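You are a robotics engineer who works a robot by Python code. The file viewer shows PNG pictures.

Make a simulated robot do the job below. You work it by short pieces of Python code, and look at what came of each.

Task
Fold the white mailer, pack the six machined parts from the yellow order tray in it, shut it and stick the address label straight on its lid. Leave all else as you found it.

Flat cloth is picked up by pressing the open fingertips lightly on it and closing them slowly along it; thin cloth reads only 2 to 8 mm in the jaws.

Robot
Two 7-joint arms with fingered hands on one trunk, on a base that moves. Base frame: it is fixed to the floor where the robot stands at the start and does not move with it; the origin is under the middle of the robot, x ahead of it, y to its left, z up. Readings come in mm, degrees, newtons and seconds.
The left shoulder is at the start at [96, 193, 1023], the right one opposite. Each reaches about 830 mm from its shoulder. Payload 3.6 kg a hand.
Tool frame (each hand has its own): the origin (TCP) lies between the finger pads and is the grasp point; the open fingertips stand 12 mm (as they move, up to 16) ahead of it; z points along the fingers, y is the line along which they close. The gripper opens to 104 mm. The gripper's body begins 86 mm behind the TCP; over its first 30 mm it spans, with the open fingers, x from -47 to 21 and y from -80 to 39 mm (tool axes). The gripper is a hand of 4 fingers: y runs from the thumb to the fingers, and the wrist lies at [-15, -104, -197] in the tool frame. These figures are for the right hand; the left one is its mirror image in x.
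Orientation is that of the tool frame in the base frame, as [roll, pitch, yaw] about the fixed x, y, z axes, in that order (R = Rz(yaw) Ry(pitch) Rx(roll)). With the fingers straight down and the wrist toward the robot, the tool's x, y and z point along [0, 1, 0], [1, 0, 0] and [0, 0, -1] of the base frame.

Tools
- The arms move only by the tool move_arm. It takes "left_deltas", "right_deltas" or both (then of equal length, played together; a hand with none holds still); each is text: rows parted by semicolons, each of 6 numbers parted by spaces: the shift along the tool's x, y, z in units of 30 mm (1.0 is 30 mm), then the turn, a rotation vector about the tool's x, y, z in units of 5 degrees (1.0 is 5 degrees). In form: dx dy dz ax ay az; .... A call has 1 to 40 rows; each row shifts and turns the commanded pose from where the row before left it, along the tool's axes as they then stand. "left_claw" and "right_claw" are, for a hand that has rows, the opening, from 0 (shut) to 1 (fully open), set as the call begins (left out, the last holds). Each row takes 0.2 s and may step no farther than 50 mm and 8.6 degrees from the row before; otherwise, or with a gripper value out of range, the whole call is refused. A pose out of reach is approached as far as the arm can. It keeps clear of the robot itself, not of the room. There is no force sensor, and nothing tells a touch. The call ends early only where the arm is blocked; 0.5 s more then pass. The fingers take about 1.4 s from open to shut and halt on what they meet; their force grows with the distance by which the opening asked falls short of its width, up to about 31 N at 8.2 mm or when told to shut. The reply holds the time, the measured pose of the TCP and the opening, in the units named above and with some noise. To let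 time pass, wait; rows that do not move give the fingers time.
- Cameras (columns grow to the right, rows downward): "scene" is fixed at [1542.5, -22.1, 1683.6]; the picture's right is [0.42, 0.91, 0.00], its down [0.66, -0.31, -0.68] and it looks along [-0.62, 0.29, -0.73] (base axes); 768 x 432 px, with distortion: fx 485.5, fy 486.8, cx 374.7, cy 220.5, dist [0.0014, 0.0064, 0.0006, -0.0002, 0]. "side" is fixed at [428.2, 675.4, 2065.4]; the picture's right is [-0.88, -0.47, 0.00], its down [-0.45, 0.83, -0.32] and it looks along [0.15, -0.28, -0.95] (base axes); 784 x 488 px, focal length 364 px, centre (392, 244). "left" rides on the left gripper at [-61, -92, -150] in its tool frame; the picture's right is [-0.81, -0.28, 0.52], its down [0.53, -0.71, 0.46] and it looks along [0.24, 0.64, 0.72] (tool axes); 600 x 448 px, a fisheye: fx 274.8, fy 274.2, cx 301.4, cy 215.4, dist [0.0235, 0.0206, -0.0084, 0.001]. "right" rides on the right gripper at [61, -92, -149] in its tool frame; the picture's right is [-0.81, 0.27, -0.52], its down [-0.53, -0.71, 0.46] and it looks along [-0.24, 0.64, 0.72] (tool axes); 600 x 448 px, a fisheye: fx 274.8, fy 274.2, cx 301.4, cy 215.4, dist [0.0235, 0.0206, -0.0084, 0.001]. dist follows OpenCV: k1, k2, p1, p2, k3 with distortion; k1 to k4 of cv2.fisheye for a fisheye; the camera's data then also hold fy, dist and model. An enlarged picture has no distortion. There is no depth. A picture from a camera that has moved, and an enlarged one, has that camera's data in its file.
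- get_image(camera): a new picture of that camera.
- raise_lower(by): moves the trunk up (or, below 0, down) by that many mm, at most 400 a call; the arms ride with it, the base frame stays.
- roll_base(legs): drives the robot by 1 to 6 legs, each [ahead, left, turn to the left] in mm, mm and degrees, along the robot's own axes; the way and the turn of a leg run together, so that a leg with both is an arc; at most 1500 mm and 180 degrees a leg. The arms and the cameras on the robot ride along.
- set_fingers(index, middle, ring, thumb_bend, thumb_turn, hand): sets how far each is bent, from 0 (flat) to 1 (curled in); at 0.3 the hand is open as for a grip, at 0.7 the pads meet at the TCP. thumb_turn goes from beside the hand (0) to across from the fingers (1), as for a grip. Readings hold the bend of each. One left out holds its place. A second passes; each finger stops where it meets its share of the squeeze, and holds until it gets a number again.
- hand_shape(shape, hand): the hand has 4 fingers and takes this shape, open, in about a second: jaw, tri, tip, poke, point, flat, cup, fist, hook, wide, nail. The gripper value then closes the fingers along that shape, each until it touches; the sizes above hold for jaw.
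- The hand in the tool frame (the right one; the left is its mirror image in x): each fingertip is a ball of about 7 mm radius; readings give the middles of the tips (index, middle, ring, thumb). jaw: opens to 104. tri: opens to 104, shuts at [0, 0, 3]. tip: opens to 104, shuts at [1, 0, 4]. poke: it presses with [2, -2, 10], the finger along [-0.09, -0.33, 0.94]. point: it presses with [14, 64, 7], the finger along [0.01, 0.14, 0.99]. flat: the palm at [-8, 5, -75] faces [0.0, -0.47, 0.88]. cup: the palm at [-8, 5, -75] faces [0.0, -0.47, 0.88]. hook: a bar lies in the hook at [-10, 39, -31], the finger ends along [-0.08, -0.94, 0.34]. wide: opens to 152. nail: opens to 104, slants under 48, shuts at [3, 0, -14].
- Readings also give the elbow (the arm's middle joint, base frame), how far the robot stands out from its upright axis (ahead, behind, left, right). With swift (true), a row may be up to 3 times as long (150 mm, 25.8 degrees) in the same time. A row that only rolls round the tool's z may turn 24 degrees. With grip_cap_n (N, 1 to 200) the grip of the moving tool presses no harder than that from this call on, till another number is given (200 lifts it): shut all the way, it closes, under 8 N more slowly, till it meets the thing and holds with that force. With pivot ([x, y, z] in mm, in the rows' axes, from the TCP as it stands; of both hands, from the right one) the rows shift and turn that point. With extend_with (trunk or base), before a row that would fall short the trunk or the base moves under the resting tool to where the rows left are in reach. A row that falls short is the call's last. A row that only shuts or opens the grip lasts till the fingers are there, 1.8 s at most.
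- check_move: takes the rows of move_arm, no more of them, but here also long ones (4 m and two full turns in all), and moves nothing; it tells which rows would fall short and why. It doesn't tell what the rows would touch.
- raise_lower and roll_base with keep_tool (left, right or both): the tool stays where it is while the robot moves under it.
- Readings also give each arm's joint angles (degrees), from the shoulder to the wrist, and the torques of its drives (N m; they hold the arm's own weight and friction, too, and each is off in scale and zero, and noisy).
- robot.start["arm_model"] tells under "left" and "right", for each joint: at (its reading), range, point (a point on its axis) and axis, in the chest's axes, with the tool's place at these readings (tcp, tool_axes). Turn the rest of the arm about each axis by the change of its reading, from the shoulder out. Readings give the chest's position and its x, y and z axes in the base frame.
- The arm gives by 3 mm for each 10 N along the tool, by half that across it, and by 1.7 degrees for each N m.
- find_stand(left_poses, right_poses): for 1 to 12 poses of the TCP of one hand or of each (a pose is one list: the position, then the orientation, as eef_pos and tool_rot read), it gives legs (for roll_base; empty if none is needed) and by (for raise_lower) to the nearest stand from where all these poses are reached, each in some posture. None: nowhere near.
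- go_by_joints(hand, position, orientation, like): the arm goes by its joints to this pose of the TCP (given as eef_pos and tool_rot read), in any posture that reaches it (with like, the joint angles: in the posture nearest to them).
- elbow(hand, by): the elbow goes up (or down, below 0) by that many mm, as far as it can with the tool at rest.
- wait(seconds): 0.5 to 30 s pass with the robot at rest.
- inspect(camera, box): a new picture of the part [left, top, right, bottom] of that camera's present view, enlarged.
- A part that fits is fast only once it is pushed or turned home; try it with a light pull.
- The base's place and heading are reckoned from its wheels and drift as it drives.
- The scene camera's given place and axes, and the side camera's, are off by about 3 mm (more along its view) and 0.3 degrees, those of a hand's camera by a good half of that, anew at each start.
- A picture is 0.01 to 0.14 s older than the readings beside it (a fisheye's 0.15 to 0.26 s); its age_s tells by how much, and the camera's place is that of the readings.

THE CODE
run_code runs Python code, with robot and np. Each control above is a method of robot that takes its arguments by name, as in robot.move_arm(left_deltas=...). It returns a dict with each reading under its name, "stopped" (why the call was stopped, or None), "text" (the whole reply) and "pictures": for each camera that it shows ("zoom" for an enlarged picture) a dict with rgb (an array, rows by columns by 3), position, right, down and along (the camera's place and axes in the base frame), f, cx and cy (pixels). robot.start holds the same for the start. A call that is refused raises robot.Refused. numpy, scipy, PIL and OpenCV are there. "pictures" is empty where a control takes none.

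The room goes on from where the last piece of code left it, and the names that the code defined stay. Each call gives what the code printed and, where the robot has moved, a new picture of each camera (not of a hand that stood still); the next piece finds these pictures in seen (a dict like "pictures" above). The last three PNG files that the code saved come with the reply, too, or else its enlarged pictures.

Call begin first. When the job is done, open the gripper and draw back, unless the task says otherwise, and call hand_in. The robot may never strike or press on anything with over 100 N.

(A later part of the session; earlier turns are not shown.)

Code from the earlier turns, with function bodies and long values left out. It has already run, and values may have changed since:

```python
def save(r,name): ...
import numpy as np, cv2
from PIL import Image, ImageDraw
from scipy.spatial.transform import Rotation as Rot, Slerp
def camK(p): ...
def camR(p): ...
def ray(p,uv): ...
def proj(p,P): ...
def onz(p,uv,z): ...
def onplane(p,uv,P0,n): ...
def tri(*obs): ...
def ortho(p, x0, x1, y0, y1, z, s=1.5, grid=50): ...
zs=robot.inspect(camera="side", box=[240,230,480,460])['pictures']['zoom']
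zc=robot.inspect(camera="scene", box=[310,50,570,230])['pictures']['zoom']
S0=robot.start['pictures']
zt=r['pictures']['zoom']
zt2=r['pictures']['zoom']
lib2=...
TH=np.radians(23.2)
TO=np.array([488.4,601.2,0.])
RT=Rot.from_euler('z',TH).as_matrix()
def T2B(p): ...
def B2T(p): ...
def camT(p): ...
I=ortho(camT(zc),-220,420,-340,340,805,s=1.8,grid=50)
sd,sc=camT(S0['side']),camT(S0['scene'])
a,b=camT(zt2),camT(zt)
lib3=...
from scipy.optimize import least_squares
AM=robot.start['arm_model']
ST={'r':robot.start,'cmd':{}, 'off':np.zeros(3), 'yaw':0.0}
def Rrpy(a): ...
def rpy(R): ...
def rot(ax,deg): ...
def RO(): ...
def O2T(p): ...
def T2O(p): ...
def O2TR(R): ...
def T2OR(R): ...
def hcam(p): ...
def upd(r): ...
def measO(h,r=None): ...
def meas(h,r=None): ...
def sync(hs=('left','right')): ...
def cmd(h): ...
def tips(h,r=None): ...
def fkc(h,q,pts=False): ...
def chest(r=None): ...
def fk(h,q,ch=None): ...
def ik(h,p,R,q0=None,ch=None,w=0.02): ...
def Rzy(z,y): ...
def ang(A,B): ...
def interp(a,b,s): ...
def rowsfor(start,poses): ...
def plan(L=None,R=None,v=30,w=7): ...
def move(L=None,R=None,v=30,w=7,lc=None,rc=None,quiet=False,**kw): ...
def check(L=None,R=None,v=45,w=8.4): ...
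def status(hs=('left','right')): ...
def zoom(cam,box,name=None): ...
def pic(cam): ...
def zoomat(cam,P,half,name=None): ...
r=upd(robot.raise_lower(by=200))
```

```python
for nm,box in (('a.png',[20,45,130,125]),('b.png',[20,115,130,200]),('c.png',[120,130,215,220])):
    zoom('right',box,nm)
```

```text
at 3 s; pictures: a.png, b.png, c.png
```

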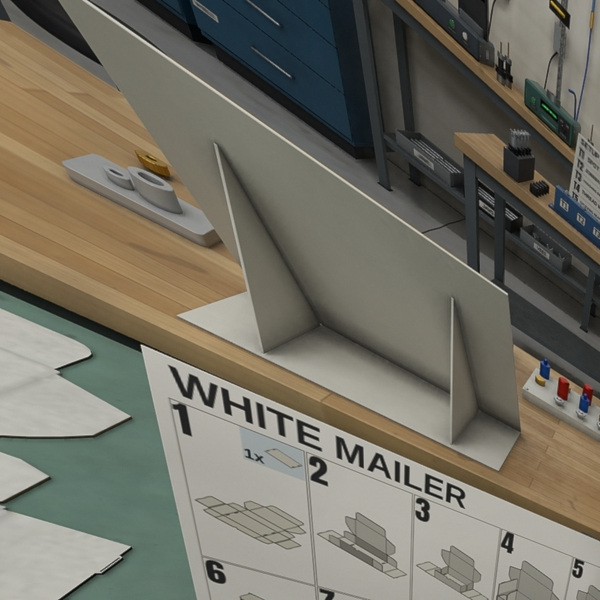

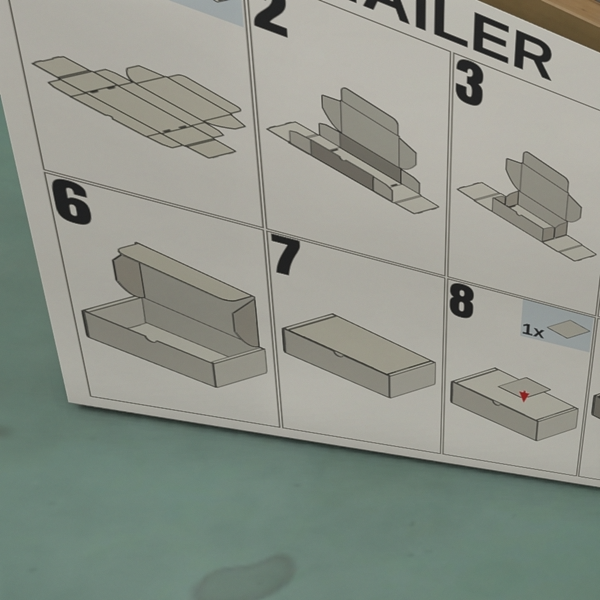

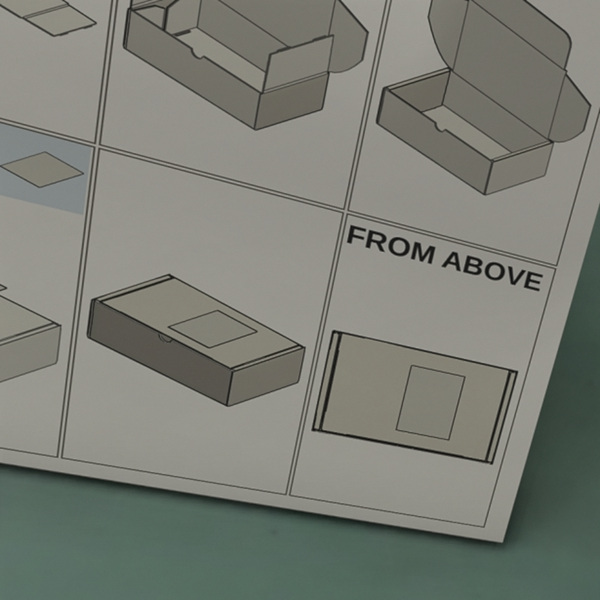

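```python
z=zoom('right',[165,170,205,210],'a.png')
def rectsign(z,name,s=3):
    A=np.array([-73.6,-430.2,803.]); ex=np.array([-60.9+73.6,-803.5+430.2,0]); ex/=np.linalg.norm(ex)
    ey=np.array([77.9,-421.8,1063.8])-A; ey-=ex*(ey@ex); ey/=np.linalg.norm(ey)
    rr,cc=np.mgrid[0:int(310*s),0:int(420*s)]
    P=A+np.outer(cc.ravel()/s-10,ex)+np.outer(300-rr.ravel()/s,ey)
    uv=proj(z,P).astype(np.float32)
    im=cv2.remap(z['rgb'],uv[:,0].reshape(rr.shape),uv[:,1].reshape(rr.shape),cv2.INTER_CUBIC)
    Image.fromarray(im).save(name)
z2=zoom('right',[15,40,240,220]); rectsign(z2,'b.png',2.5)
H=cv2.getPerspectiveTransform(np.float32([[332,331],[517,369],[494,463],[312,430]]),np.float32([[0,0],[256,0],[256,168],[0,168]]))
print(cv2.perspectiveTransform(np.float32([[[411,365],[465,376],[450,439],[396,429]]]),H))
```

```text
[[[111.7  29. ]
  [187.3  29.2]
  [186.9 140.4]
  [110.6 140.4]]]
at 3 s; pictures: a.png, b.png
```

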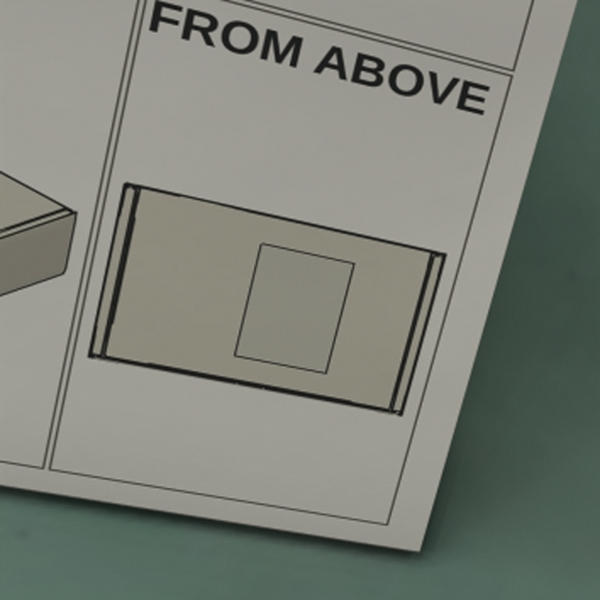

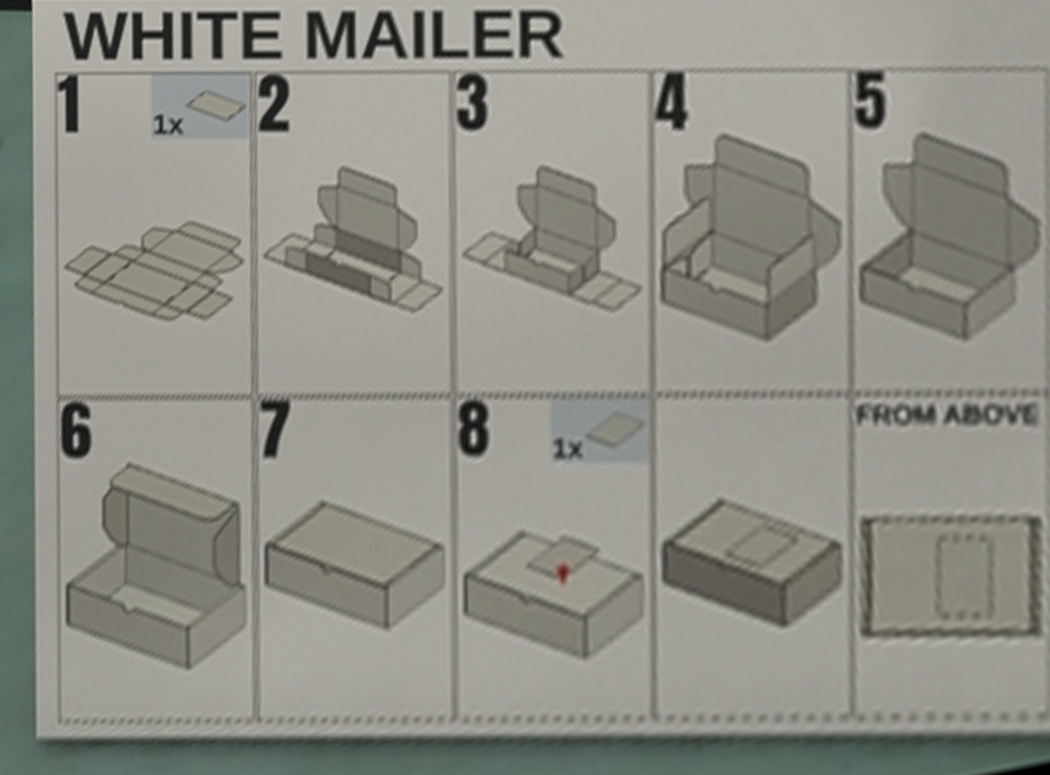

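```python
# in the robot's present heading, pull the right hand in and tip both hands forward a little
Rb=O2TR(Rrpy([180,0,90])@rot('x',25))
print(Rb)
Rb=O2TR(rot('y',-25)@Rrpy([180,0,90])); print(T2OR(Rb))
pl=O2T([400,260,1130]); pr=O2T([400,-260,1180])
print(check(L=(pl,Rb),R=(pr,Rb)))
print(ik('left',pl,Rb),ik('right',pr,Rb))
```

```text
[[ 0.4  0.8 -0.4]
 [ 0.9 -0.4  0.2]
 [ 0.  -0.4 -0.9]]
[[ 0.   0.9  0.4]
 [ 1.  -0.   0. ]
 [ 0.   0.4 -0.9]]
left hand would fall short: row 3, 4, 5 (row 3: joint 4 at its end (1 is at the shoulder); short by 29.0 mm and 4.0 degrees; the last pose is in reach with the trunk moved by -150.0 mm; with extend_with the robot looks for a place from which the rows are in reach)
right hand would fall short: row 5 (row 5: joint 4 at its end (1 is at the shoulder); short by 23.0 mm and 4.0 degrees; the last pose is in reach with the trunk moved by -100.0 mm; with extend_with the robot looks for a place from which the rows are in reach)
left fingertips at the last pose, as now bent (base frame): [[456.0, 254.0, 1153.0], [457.0, 271.0, 1152.0], [456.0, 288.0, 1156.0], [349.0, 260.0, 1104.0]]
right fingertips at the last pose, as now bent (base frame): [[454.0, -255.0, 1204.0], [455.0, -272.0, 1203.0], [453.0, -289.0, 1207.0], [347.0, -260.0, 1155.0]]
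(array([  1.7,  84.6,  42.9, 143. ,  64.1, -67.7,  51.9]), 40.14811469792683) (array([  62.7,   56.9,    7.3,  143. ,   62.5, -105.6,   41.6]), 27.27154068386922)
at 3 s; pictures: scene, side
```

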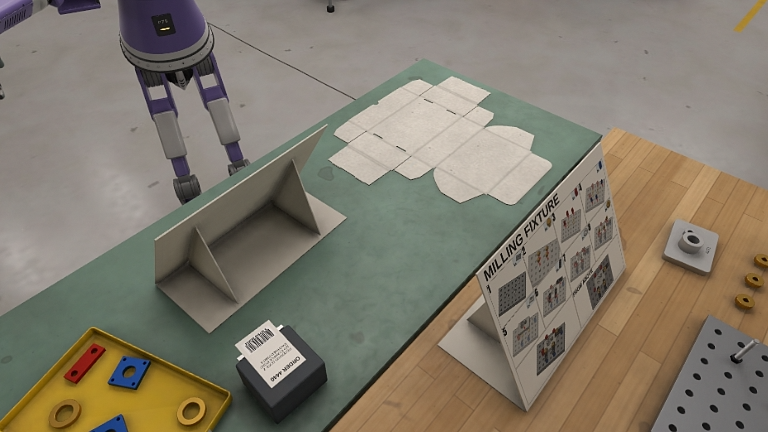

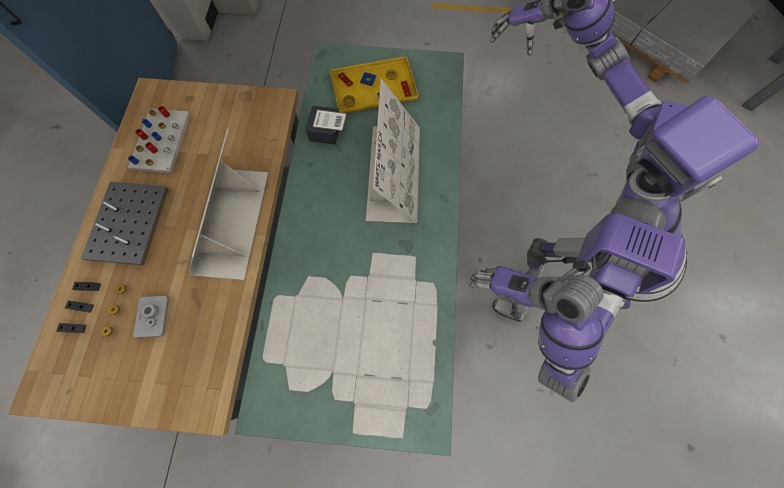

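```python
pl=O2T([480,270,1130]); pr=O2T([490,-250,1160])
print(check(L=(pl,Rb),R=(pr,Rb)))
move(L=(pl,Rb),R=(pr,Rb))
r=upd(robot.roll_base(legs=[[-10,391,0],[0,0,23.4]])); sync(); status()
print(r['robot x, y, heading'],r['stands out'],O2T(r['robot x, y, heading'][:2]+[0]))
```

```text
every row is in reach
left fingertips at the last pose, as now bent (base frame): [[536.0, 264.0, 1153.0], [537.0, 281.0, 1153.0], [536.0, 298.0, 1157.0], [429.0, 270.0, 1104.0]]
right fingertips at the last pose, as now bent (base frame): [[544.0, -245.0, 1184.0], [545.0, -262.0, 1183.0], [543.0, -279.0, 1187.0], [437.0, -251.0, 1135.0]]
left t=5 p [-136.  -302.1 1132.9] err [ 2.2 -0.9  2.9] 0.2deg w 103.9 q [0, 100, 30, 138, 43, -56, 73] elb [-391.   55. 1274.]
right t=5 p [-332.9 -781.1 1161.6] err [0.9 1.9 1.6] 0.3deg w 103.7 q [72, 67, -25, 137, 46, -83, 52] elb [-711. -865. 1155.]
left t=10 p [ -59.6  269.2 1132.2] err [0. 0. 0.] 0.0deg w 103.9 q [0, 100, 30, 138, 43, -56, 73] elb [-437.  495. 1275.]
right t=10 p [ -51.  -248.7 1161.9] err [0. 0. 0.] 0.0deg w 103.7 q [72, 67, -25, 137, 46, -83, 52] elb [-366. -480. 1155.]
[-9.9, 385.2, 23.3] [555.0, 260.0, 568.0, 552.0] [-543.1   -2.2    0. ]
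at 11 s; pictures: scene, right, left, side
```

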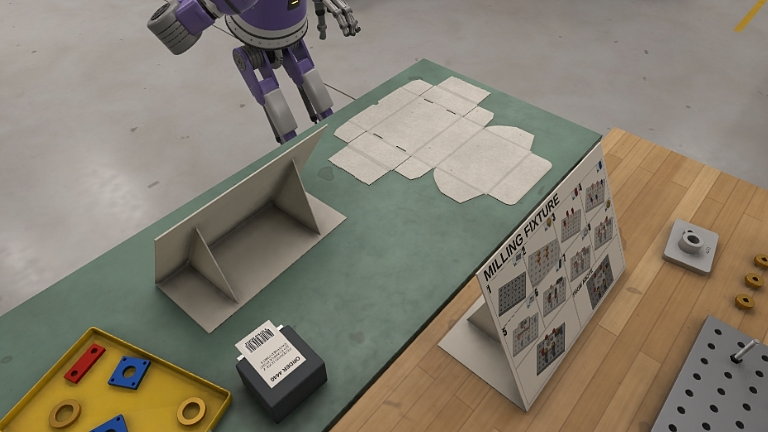

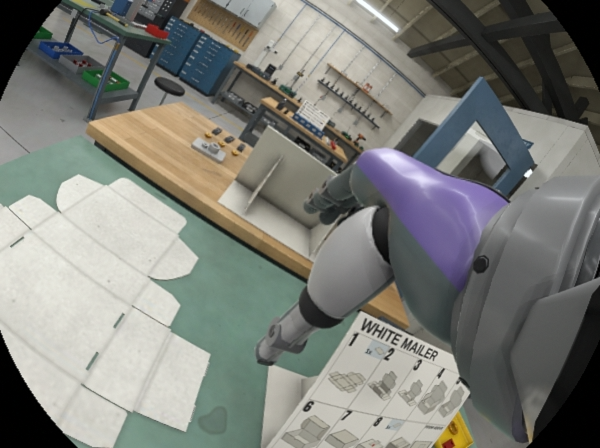

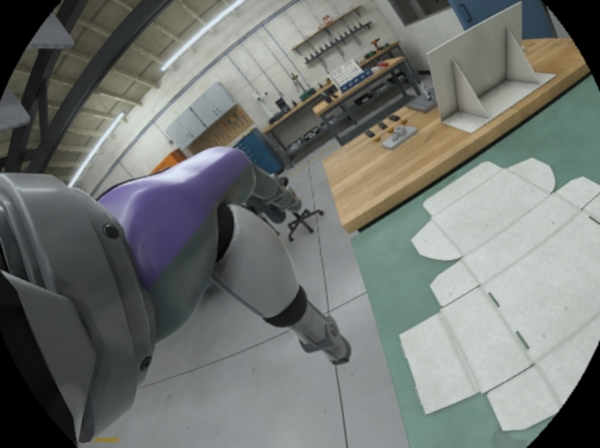

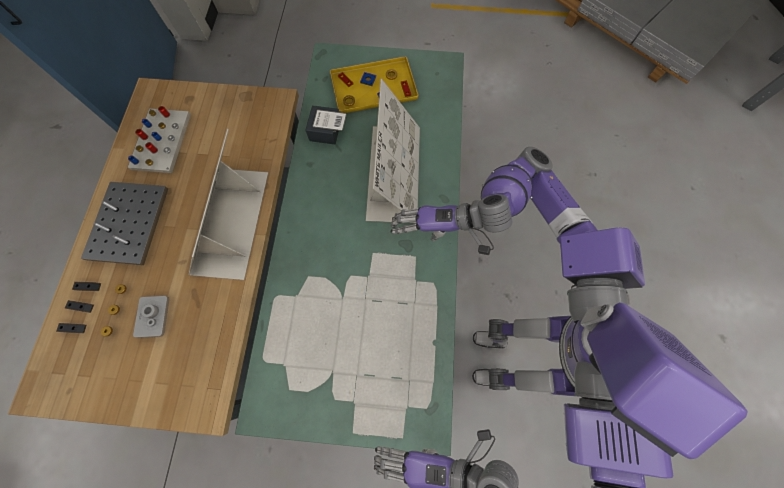

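```python
R0=np.array([[0,1,0],[1,0,0],[0,0,-1.]])
print(check(L=([-60,170,960],R0),R=([-60,-170,960],R0)))
move(L=([-60,170,960],R0),R=([-60,-170,960],R0))
r=upd(robot.wait(seconds=0.5))
cl,cr=pic('left'),pic('right')
a=ortho(cl,-240,420,-340,340,805,s=1.3); b=ortho(cr,-240,420,-340,340,805,s=1.3)
a.save('a.png'); b.save('b.png')
```

```text
every row is in reach
left fingertips at the last pose, as now bent (base frame): [[421.0, 752.0, 957.0], [416.0, 768.0, 956.0], [410.0, 784.0, 960.0], [311.0, 711.0, 958.0]]
right fingertips at the last pose, as now bent (base frame): [[551.0, 449.0, 957.0], [559.0, 433.0, 956.0], [566.0, 418.0, 960.0], [446.0, 397.0, 958.0]]
left t=13 p [-60.  170.5 958.2] err [ 0.   0.5 -1.8] 0.2deg w 103.9 q [-35, 136, 38, 126, 46, -51, 100] elb [-270.  394. 1324.]
right t=13 p [ -59.4 -171.1  958.7] err [ 0.6 -1.1 -1.3] 0.2deg w 103.7 q [65, 48, -45, 126, 36, -90, 55] elb [-317. -415. 1065.]
at 13 s; pictures: scene, right, left, side, a.png, b.png
```

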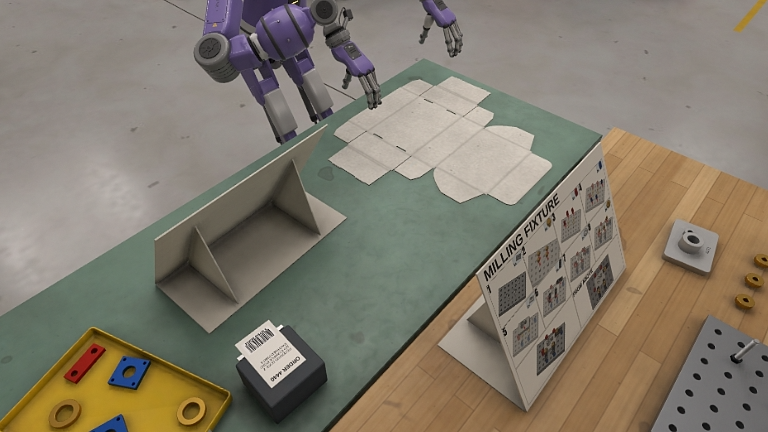

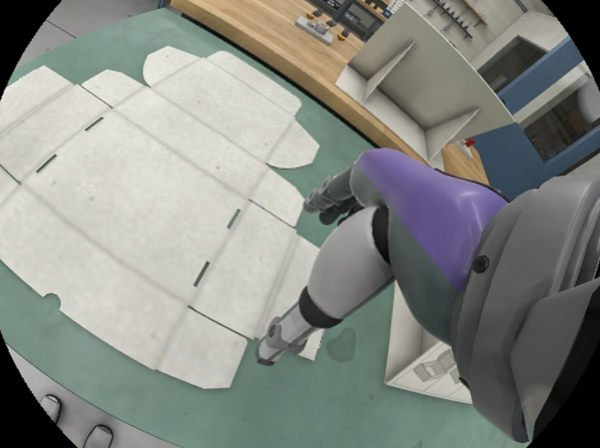

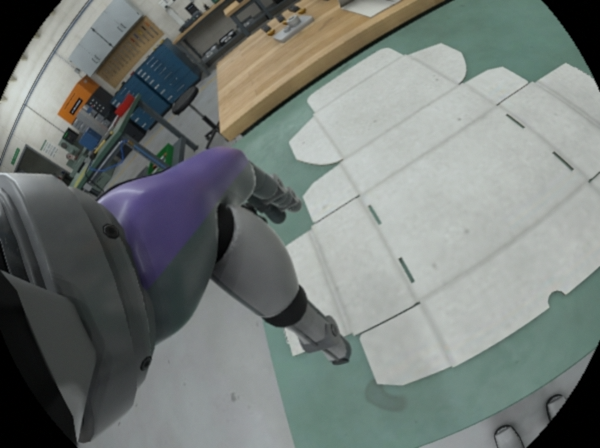

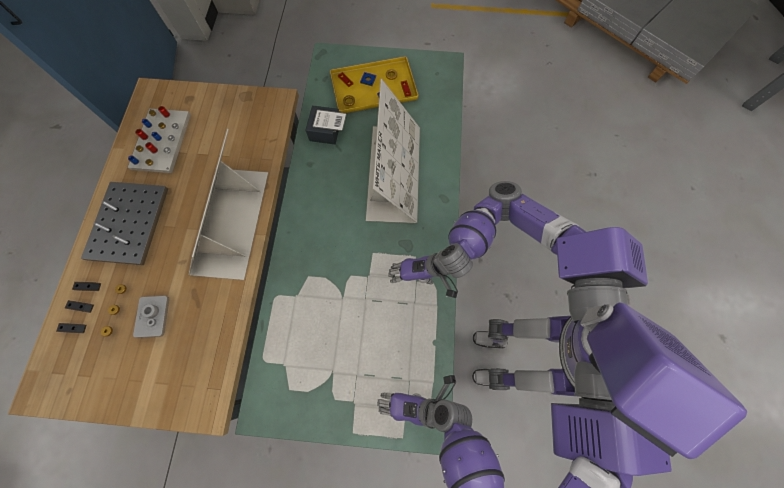

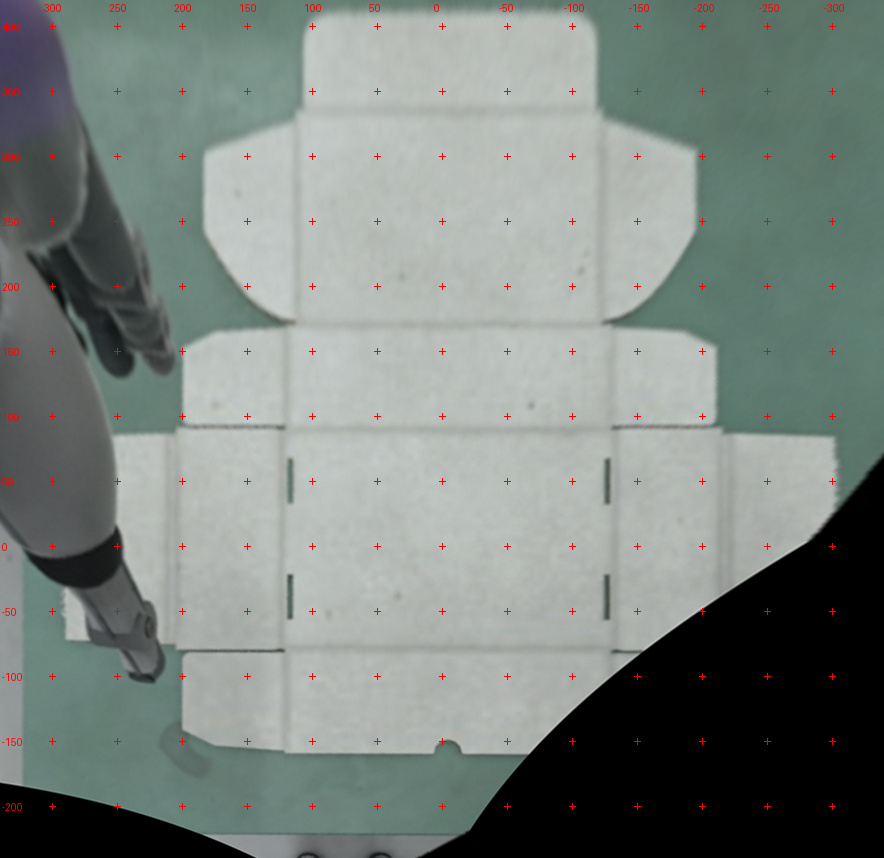

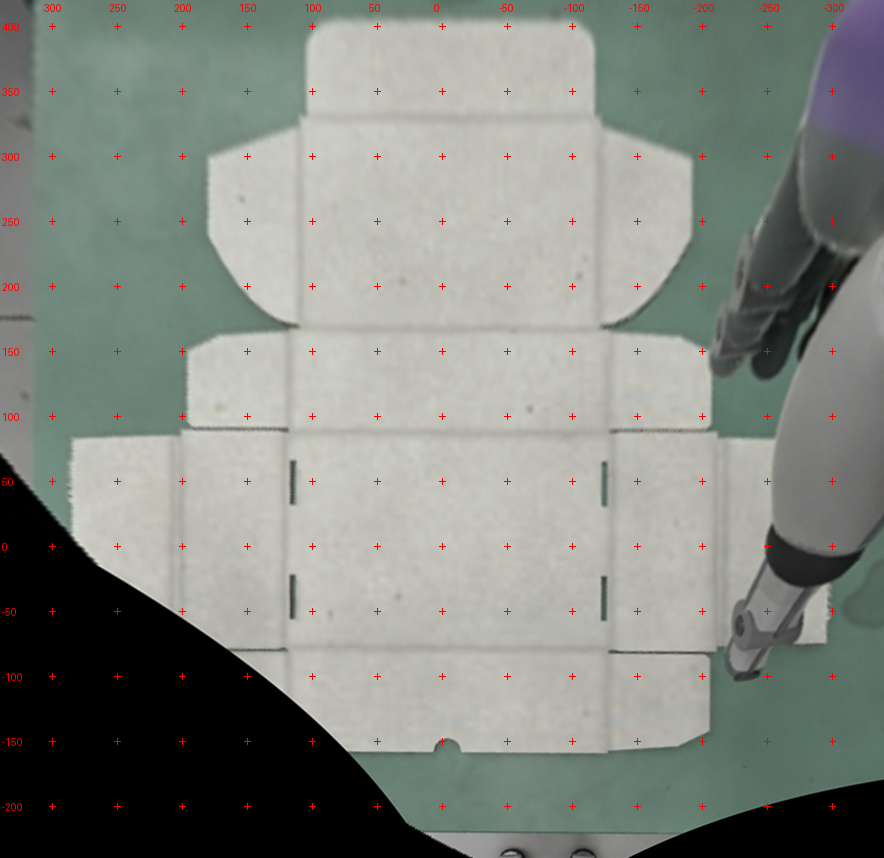

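```python
ST['off']=np.array([-5.5,4.7,0])
r=upd(robot.elbow(hand='left',by=-230)); status()
ims=[]
for sh in ['poke','point','flat','hook','nail','tip']:
    r=upd(robot.hand_shape(shape=sh,hand='right'))
    print(sh,r['right_bend'],r['right_fingertips'],r['right_grip_width'])
    p,R=meas('right')
    z=zoomat('scene',p+R@[0,10,-60],130)
    ims.append(z['rgb'][:,170:600])
Image.fromarray(np.vstack([np.hstack(ims[:3]),np.hstack(ims[3:])])).save('a.png')
```

```text
left t=14 p [-65.7 176.7 959.9] err [-0.2  2.  -0.1] 0.3deg w 103.9 q [-64, 123, 74, 126, 45, -68, 81] elb [-299.  441. 1220.]
right t=14 p [ -63.9 -165.8  961.3] err [ 1.6 -0.5  1.3] 0.2deg w 103.7 q [65, 48, -45, 126, 36, -90, 55] elb [-324. -408. 1064.]
poke [0.65, 0.91, 0.92, 1.0, 0.92] [[1.0, 6.6, 5.5], [-9.6, -2.7, -45.8], [-24.8, -8.6, -50.0], [11.8, 0.1, -38.6]] 0.0
point [0.24, 0.97, 0.98, 0.96, 0.58] [[14.5, 68.5, -1.9], [-8.7, -7.7, -52.2], [-24.9, -9.5, -59.4], [18.0, 33.4, -27.4]] 0.0
flat [0.01, 0.04, 0.05, 0.33, 0.13] [[11.9, 94.8, -23.2], [-9.7, 101.2, -14.4], [-32.7, 92.4, -18.7], [42.5, 56.8, -48.6]] 0.0
hook [0.58, 0.5, 0.54, 0.35, 0.17] [[7.5, 34.5, -15.8], [-10.4, 39.3, -9.7], [-28.7, 35.1, -13.8], [48.8, 49.3, -43.3]] 40.2
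nail [0.31, 0.92, 0.92, 0.32, 0.91] [[-0.1, 58.7, 2.4], [-8.8, -3.7, -44.4], [-24.9, -6.6, -50.8], [5.6, -56.2, 3.1]] 93.4
tip [0.3, 0.93, 0.95, 0.19, 0.97] [[0.0, 58.1, 1.4], [-8.9, -3.0, -47.5], [-25.2, -6.7, -55.3], [0.0, -59.2, 1.7]] 100.7
at 21 s; pictures: scene, side, a.png
```

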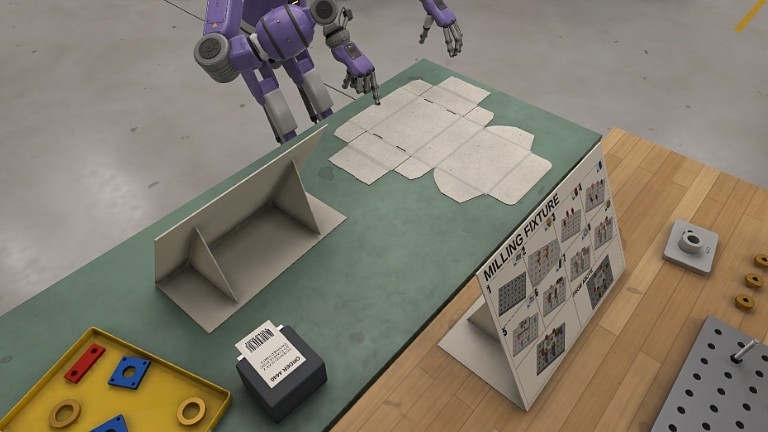

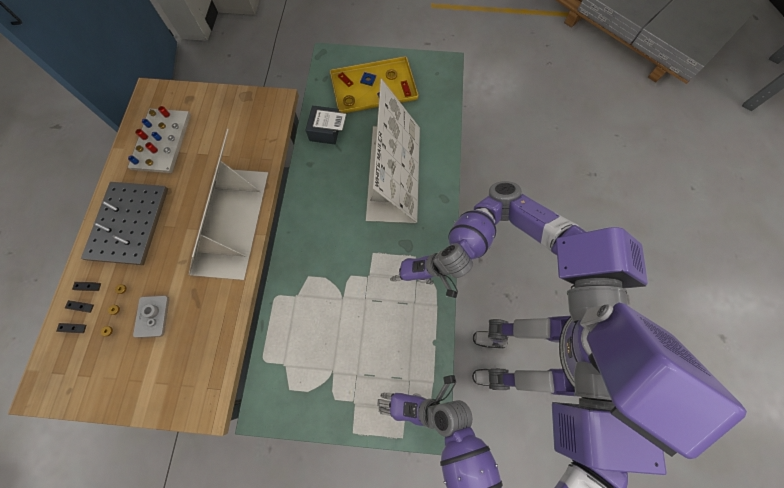

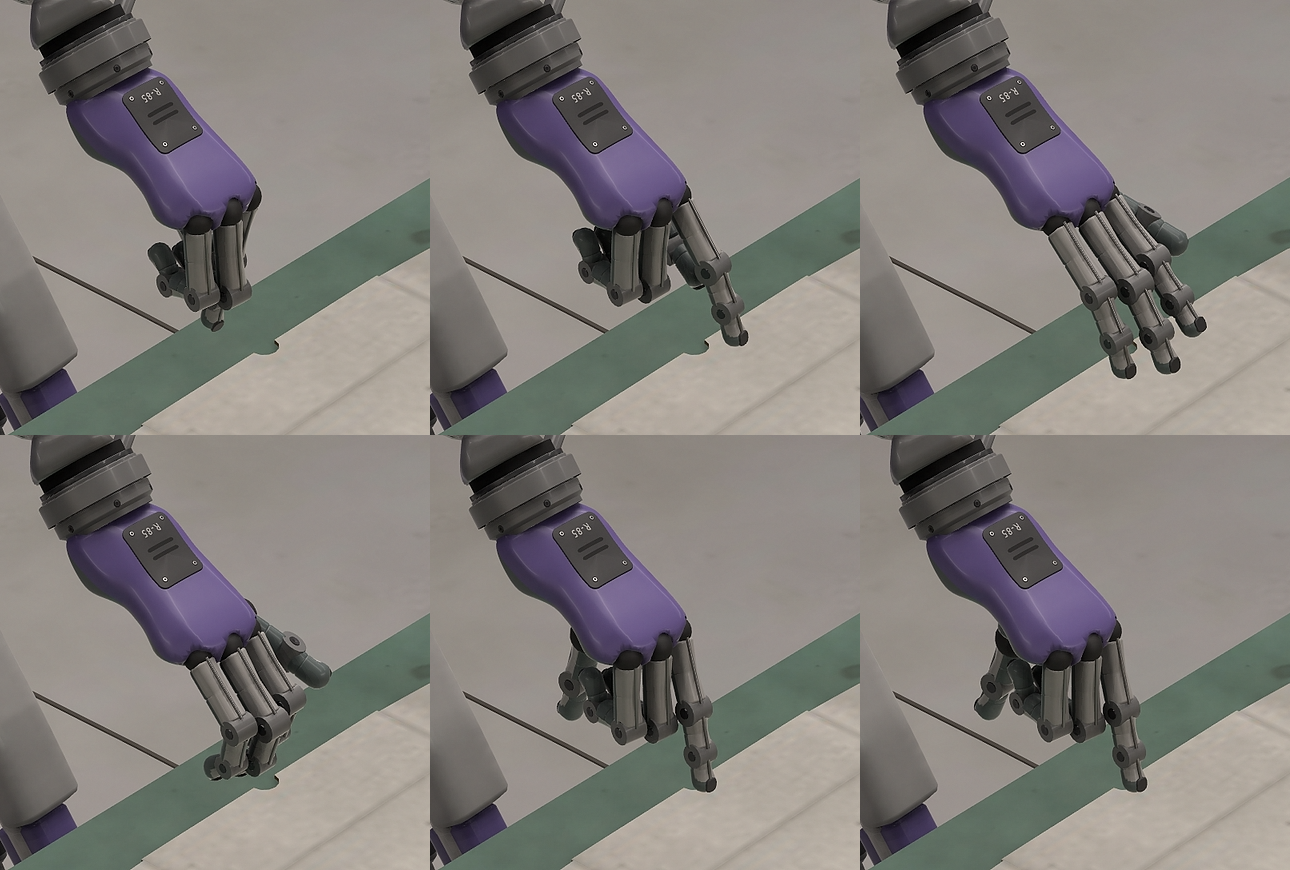

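```python
Rh=Rzy([0.8,0.6,0],[0.6,-0.8,0])
print(check(R=([30,-100,1000],Rh)))
move(R=([30,-100,1000],Rh))
def profile(h,xo=0,s=2.2,y0=-130,y1=130,z0=-210,z1=40,cam='side'):
    p,R=meas(h); z=zoomat(cam,p+R@[0,0,-70],170)
    rr,cc=np.mgrid[0:int((z1-z0)*s),0:int((y1-y0)*s)]
    P=p+np.c_[np.full(rr.size,xo),y0+cc.ravel()/s,z0+rr.ravel()/s]@R.T
    uv=proj(z,P).astype(np.float32)
    I=Image.fromarray(cv2.remap(z['rgb'],uv[:,0].reshape(rr.shape),uv[:,1].reshape(rr.shape),cv2.INTER_CUBIC)); D=ImageDraw.Draw(I)
    for y in range(-120,y1,20):
        D.text(((y-y0)*s-8,0),str(y),fill=(255,0,0))
        for zz in range(-200,z1,20):
            u,v=(y-y0)*s,(zz-z0)*s; D.line([u-2,v,u+2,v],fill=(255,0,0)); D.line([u,v-2,u,v+2],fill=(255,0,0))
    for zz in range(-200,z1,20): D.text((0,(zz-z0)*s-5),str(zz),fill=(255,0,0))
    for t in ST['r'][h+'_fingertips']:
        u,v=(t[1]-y0)*s,(t[2]-z0)*s; D.ellipse([u-7*s,v-7*s,u+7*s,v+7*s],outline=(0,255,255))
    return np.array(I)
ims=[]
for sh in ['jaw','flat','point','poke']:
    r=upd(robot.hand_shape(shape=sh,hand='right')); r=upd(robot.wait(seconds=0.7))
    print(sh,r['right_bend'],r['right_fingertips'],r['right_grip_width'])
    ims.append(profile('right',5))
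Image.fromarray(np.vstack([np.hstack(ims[:2]),np.hstack(ims[2:])])).save('a.png')
```

```text
every row is in reach
right fingertips at the last pose, as now bent (base frame): [[614.0, 491.0, 1000.0], [536.0, 479.0, 991.0], [529.0, 474.0, 975.0], [512.0, 549.0, 1000.0]]
right t=25 p [  29.9  -99.3 1000.5] err [-0.1  0.7  0.5] 0.1deg w 100.7 q [23, 3, -12, 112, -32, -25, 122] elb [-461. -199.  910.]
jaw [0.32, 0.3, 0.3, 0.34, 0.97] [[6.1, 58.0, 2.4], [-11.3, 58.9, 3.7], [-28.6, 59.9, 0.8], [0.0, -59.2, 1.7]] 95.6
flat [0.01, 0.0, 0.0, 0.32, 0.0] [[11.4, 96.0, -25.0], [-11.4, 105.7, -18.9], [-33.0, 98.7, -24.4], [40.1, 56.9, -46.7]] 96.0
point [0.29, 1.0, 1.0, 0.98, 0.87] [[13.6, 62.2, 0.4], [-9.4, -7.1, -56.4], [-24.5, -10.2, -63.0], [17.4, 31.9, -27.3]] 95.9
poke [0.71, 0.93, 0.95, 1.0, 1.0] [[1.9, 1.2, 3.3], [-8.5, -2.8, -46.7], [-25.0, -7.1, -55.2], [5.9, -2.9, -40.7]] 0.1
at 32 s; pictures: scene, right, side, a.png
```

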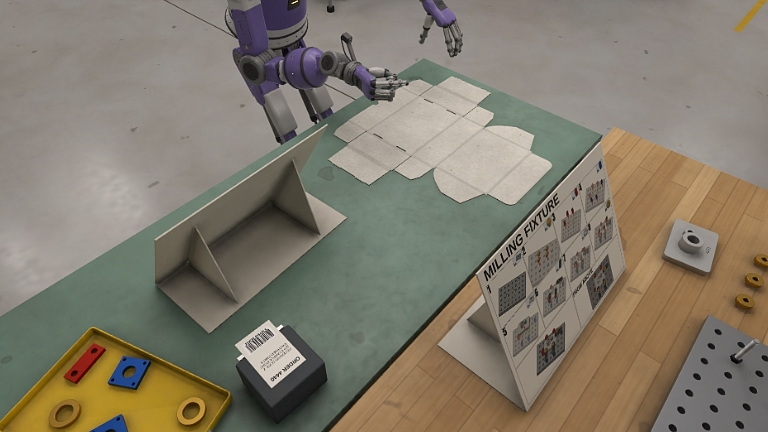

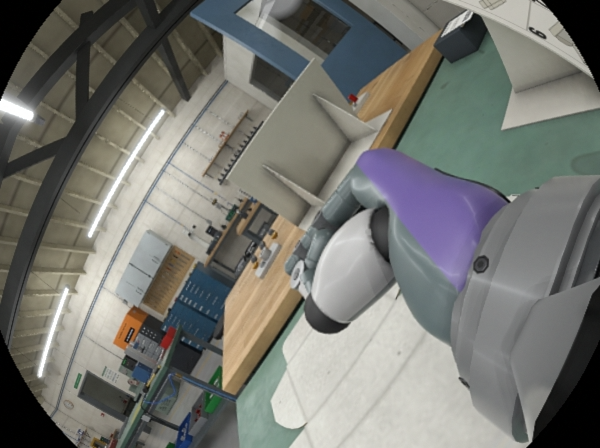

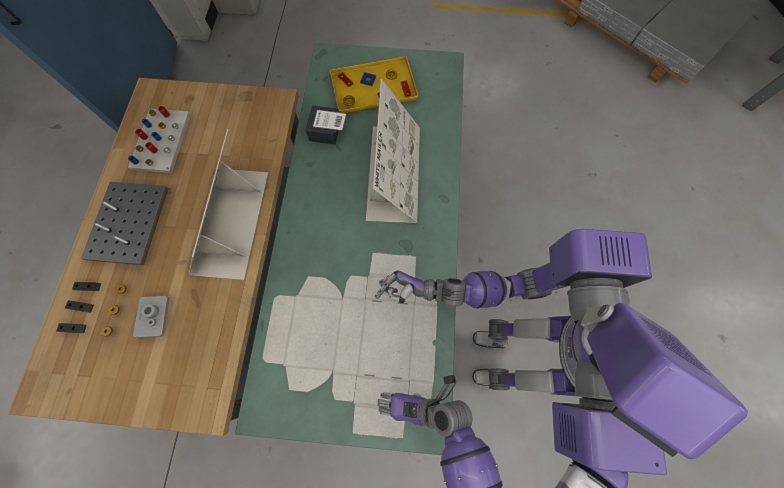

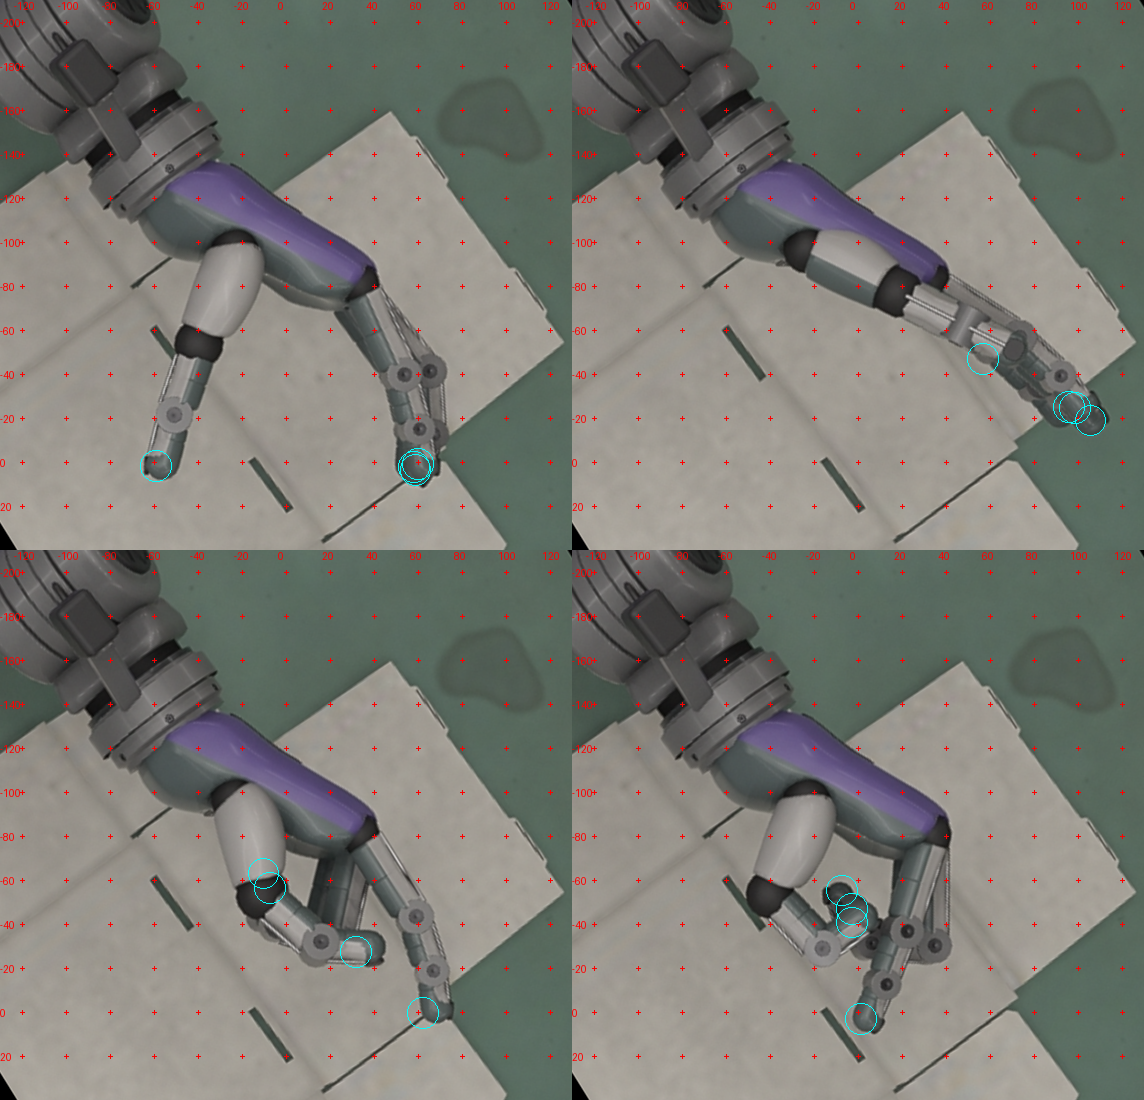

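```python
ims=[]
def pf(tag):
    r=upd(robot.wait(seconds=0.7)); print(tag,r['right_bend'],r['right_fingertips'],r['right_grip_width'])
    ims.append(profile('right',3,s=3.4,y0=-80,y1=90,z0=-120,z1=20))
upd(robot.hand_shape(shape='nail',hand='right'))
move(R=(None,None),rc=0.45,quiet=True); pf('nail .45')
move(R=(None,None),rc=0.2,quiet=True); pf('nail .2')
move(R=(None,None),rc=0.0,quiet=True,grip_cap_n=5); pf('nail 0')
upd(robot.hand_shape(shape='hook',hand='right')); pf('hook')
upd(robot.hand_shape(shape='jaw',hand='right')); move(R=(None,None),rc=0.0,quiet=True); pf('jaw 0')
upd(robot.hand_shape(shape='wide',hand='right')); pf('wide')
Image.fromarray(np.vstack([np.hstack(ims[:2]),np.hstack(ims[2:4]),np.hstack(ims[4:])])).save('a.png')
```

```text
nail .45 [0.6, 0.93, 0.95, 0.39, 1.0] [[0.2, 30.6, -13.8], [-9.2, -3.9, -48.1], [-25.1, -5.9, -55.0], [0.6, -31.2, -14.8]] 47.3
nail .2 [0.72, 0.93, 0.95, 0.5, 1.0] [[2.8, 17.6, -12.2], [-9.2, -3.6, -47.2], [-25.1, -5.9, -55.0], [2.5, -18.2, -15.3]] 20.3
nail 0 [0.76, 0.97, 0.99, 0.51, 1.0] [[4.4, 3.5, -13.9], [-8.9, -3.6, -53.7], [-24.7, -7.7, -61.5], [2.3, -7.4, -14.6]] 0.0
hook [0.59, 0.52, 0.58, 0.33, 0.14] [[8.0, 32.4, -17.4], [-10.4, 37.0, -10.1], [-28.1, 30.7, -15.4], [50.0, 49.5, -40.6]] 40.0
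jaw 0 [0.7, 0.71, 0.71, 0.7, 1.0] [[6.4, 4.1, 4.3], [-10.7, 2.5, 3.3], [-26.7, 4.1, -0.5], [0.0, -4.7, 4.1]] 0.2
wide [0.15, 0.16, 0.13, 0.0, 1.0] [[6.6, 81.5, -13.9], [-10.7, 83.0, -13.3], [-27.3, 82.7, -16.8], [-0.5, -83.9, -15.0]] 151.8
at 49 s; pictures: scene, right, side, a.png
```

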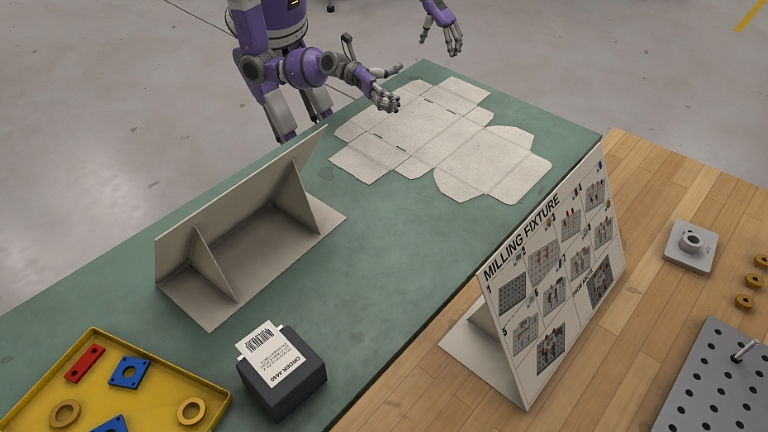

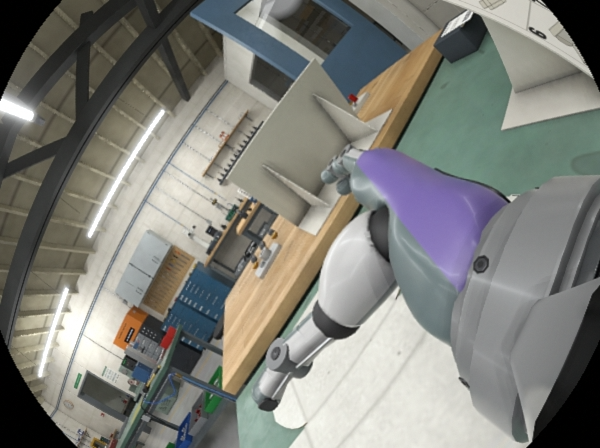

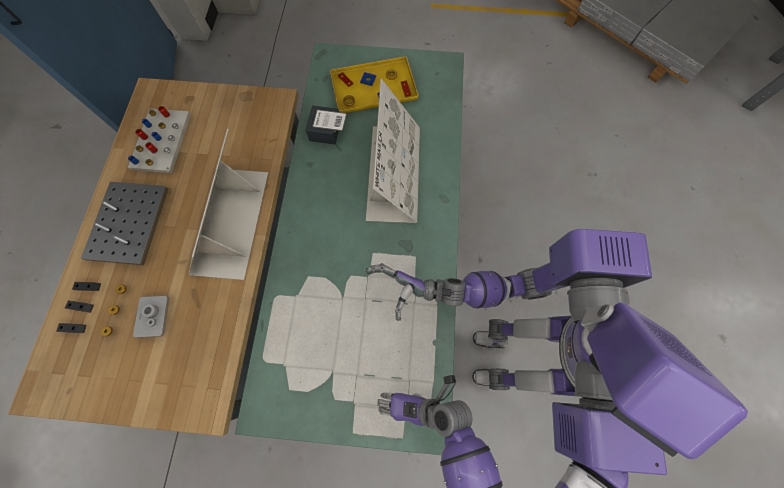

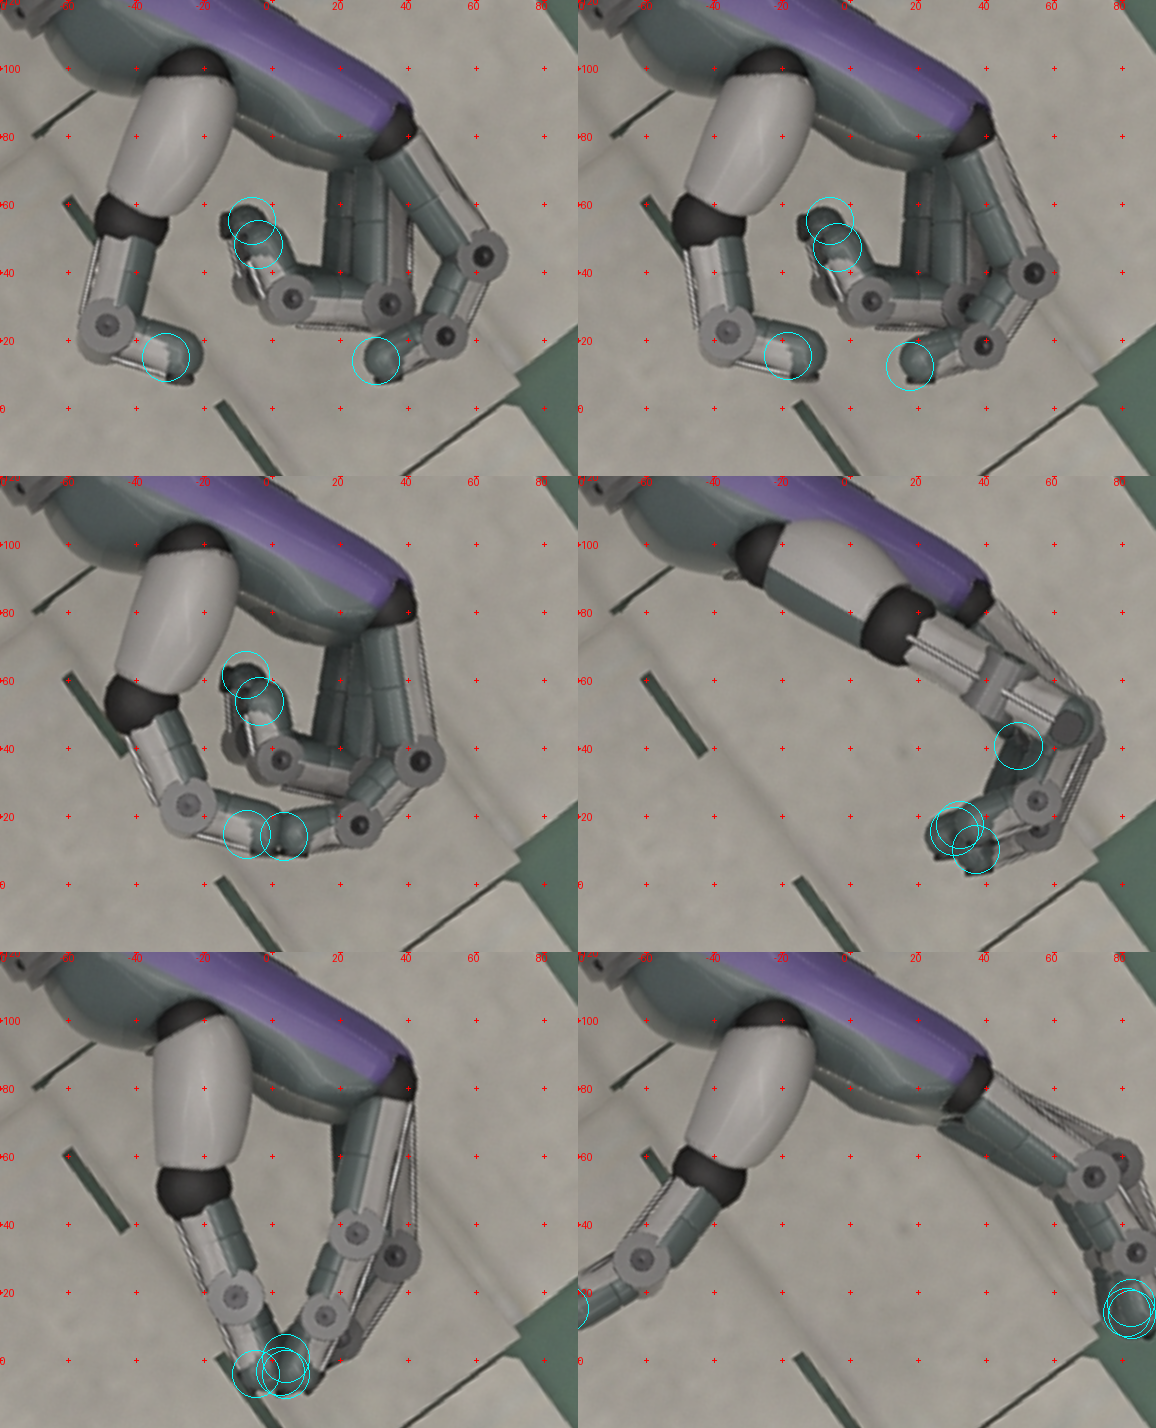

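```python
def at(pt,P,R): return (np.array(P,float)-R@np.array(pt,float),R)
RL=Rzy([0,0,-1],[0.35,-1,0])
upd(robot.hand_shape(shape='nail',hand='right'))
print(check(L=([10,70,850],RL),R=([-150,-130,900],R0)))
move(L=([10,70,850],RL),R=([-150,-130,900],R0),rc=0.45,grip_cap_n=200)
move(L=([10,70,822],RL),v=10)
for z in [819,817,816,815,814,813,812,811]:
    move(L=([10,70,z],RL),quiet=True)
    r=ST['r']; print(z,meas('left')[0],tips('left')[:,2],r['left_bend'],r['left_joint torques'])
```

```text
left hand would fall short: row 12, 13 (row 12: joint 1, 2 at its end (1 is at the shoulder); short by 4.0 mm and 1.0 degrees; another posture of the arm reaches the last pose; with extend_with the robot looks for a place from which the rows are in reach)
left fingertips at the last pose, as now bent (base frame): [[511.0, 621.0, 846.0], [524.0, 631.0, 845.0], [537.0, 642.0, 849.0], [436.0, 711.0, 847.0]]
right fingertips at the last pose, as now bent (base frame): [[464.0, 443.0, 898.0], [410.0, 410.0, 946.0], [412.0, 393.0, 952.0], [353.0, 397.0, 899.0]]
left t=54 p [  0.2  79.9 861.5] err [-9.8  9.9 11.5] 6.6deg w 103.9 q [-67, 147, 59, 83, 117, -25, -34] elb [-217.  348. 1205.]
right t=54 p [-137.6 -128.9  907.4] err [12.4  1.1  7.4] 6.7deg w 45.9 q [47, 48, -47, 138, 18, -88, 68] elb [-380. -407. 1024.]
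left t=54 p [  1.4  82.2 858.8] err [-8.6 12.2 36.8] 6.6deg w 103.9 q [-67, 146, 59, 83, 117, -24, -34] elb [-218.  345. 1202.]
819 [ -1.1  82.2 856.3] [853.2 852.  856.  854.7] [0.3, 0.3, 0.3, 0.3, 0.97] [16.93, 0.35, 6.58, -1.08, 0.07, 0.46, 0.05]
817 [ -1.1  82.2 856.2] [853.1 851.9 855.9 854.6] [0.3, 0.3, 0.3, 0.3, 0.97] [17.4, 0.34, 6.44, -1.46, 0.1, 0.44, 0.08]
816 [ -1.   84.9 856.3] [853.2 852.  856.  854.7] [0.3, 0.3, 0.3, 0.3, 0.97] [16.86, 0.94, 6.23, -1.08, 0.06, 0.46, 0.09]
815 [ -1.1  82.2 854.1] [851.  849.8 853.7 852.5] [0.3, 0.3, 0.3, 0.3, 0.97] [17.59, 0.98, 6.39, -1.45, 0.07, 0.51, 0.11]
814 [ -0.5  82.1 854.5] [852.1 850.9 855.  852.2] [0.3, 0.3, 0.3, 0.3, 0.97] [16.59, -0.17, 6.53, -1.05, 0.1, 0.39, 0.05]
813 [ -0.5  82.3 854.3] [851.8 850.6 854.7 852.1] [0.3, 0.3, 0.3, 0.3, 0.97] [17.39, 0.17, 6.47, -1.41, 0.08, 0.43, 0.1]
812 [ -2.   83.  852.5] [850.  848.8 852.9 850.3] [0.3, 0.3, 0.3, 0.3, 0.97] [17.47, 0.84, 6.56, -1.57, 0.12, 0.5, 0.07]
811 [ -1.6  84.7 851.9] [849.4 848.2 852.3 849.7] [0.3, 0.3, 0.3, 0.3, 0.97] [16.92, -0.03, 6.26, -0.97, 0.05, 0.51, 0.02]
at 59 s; pictures: scene, right, left, side
```

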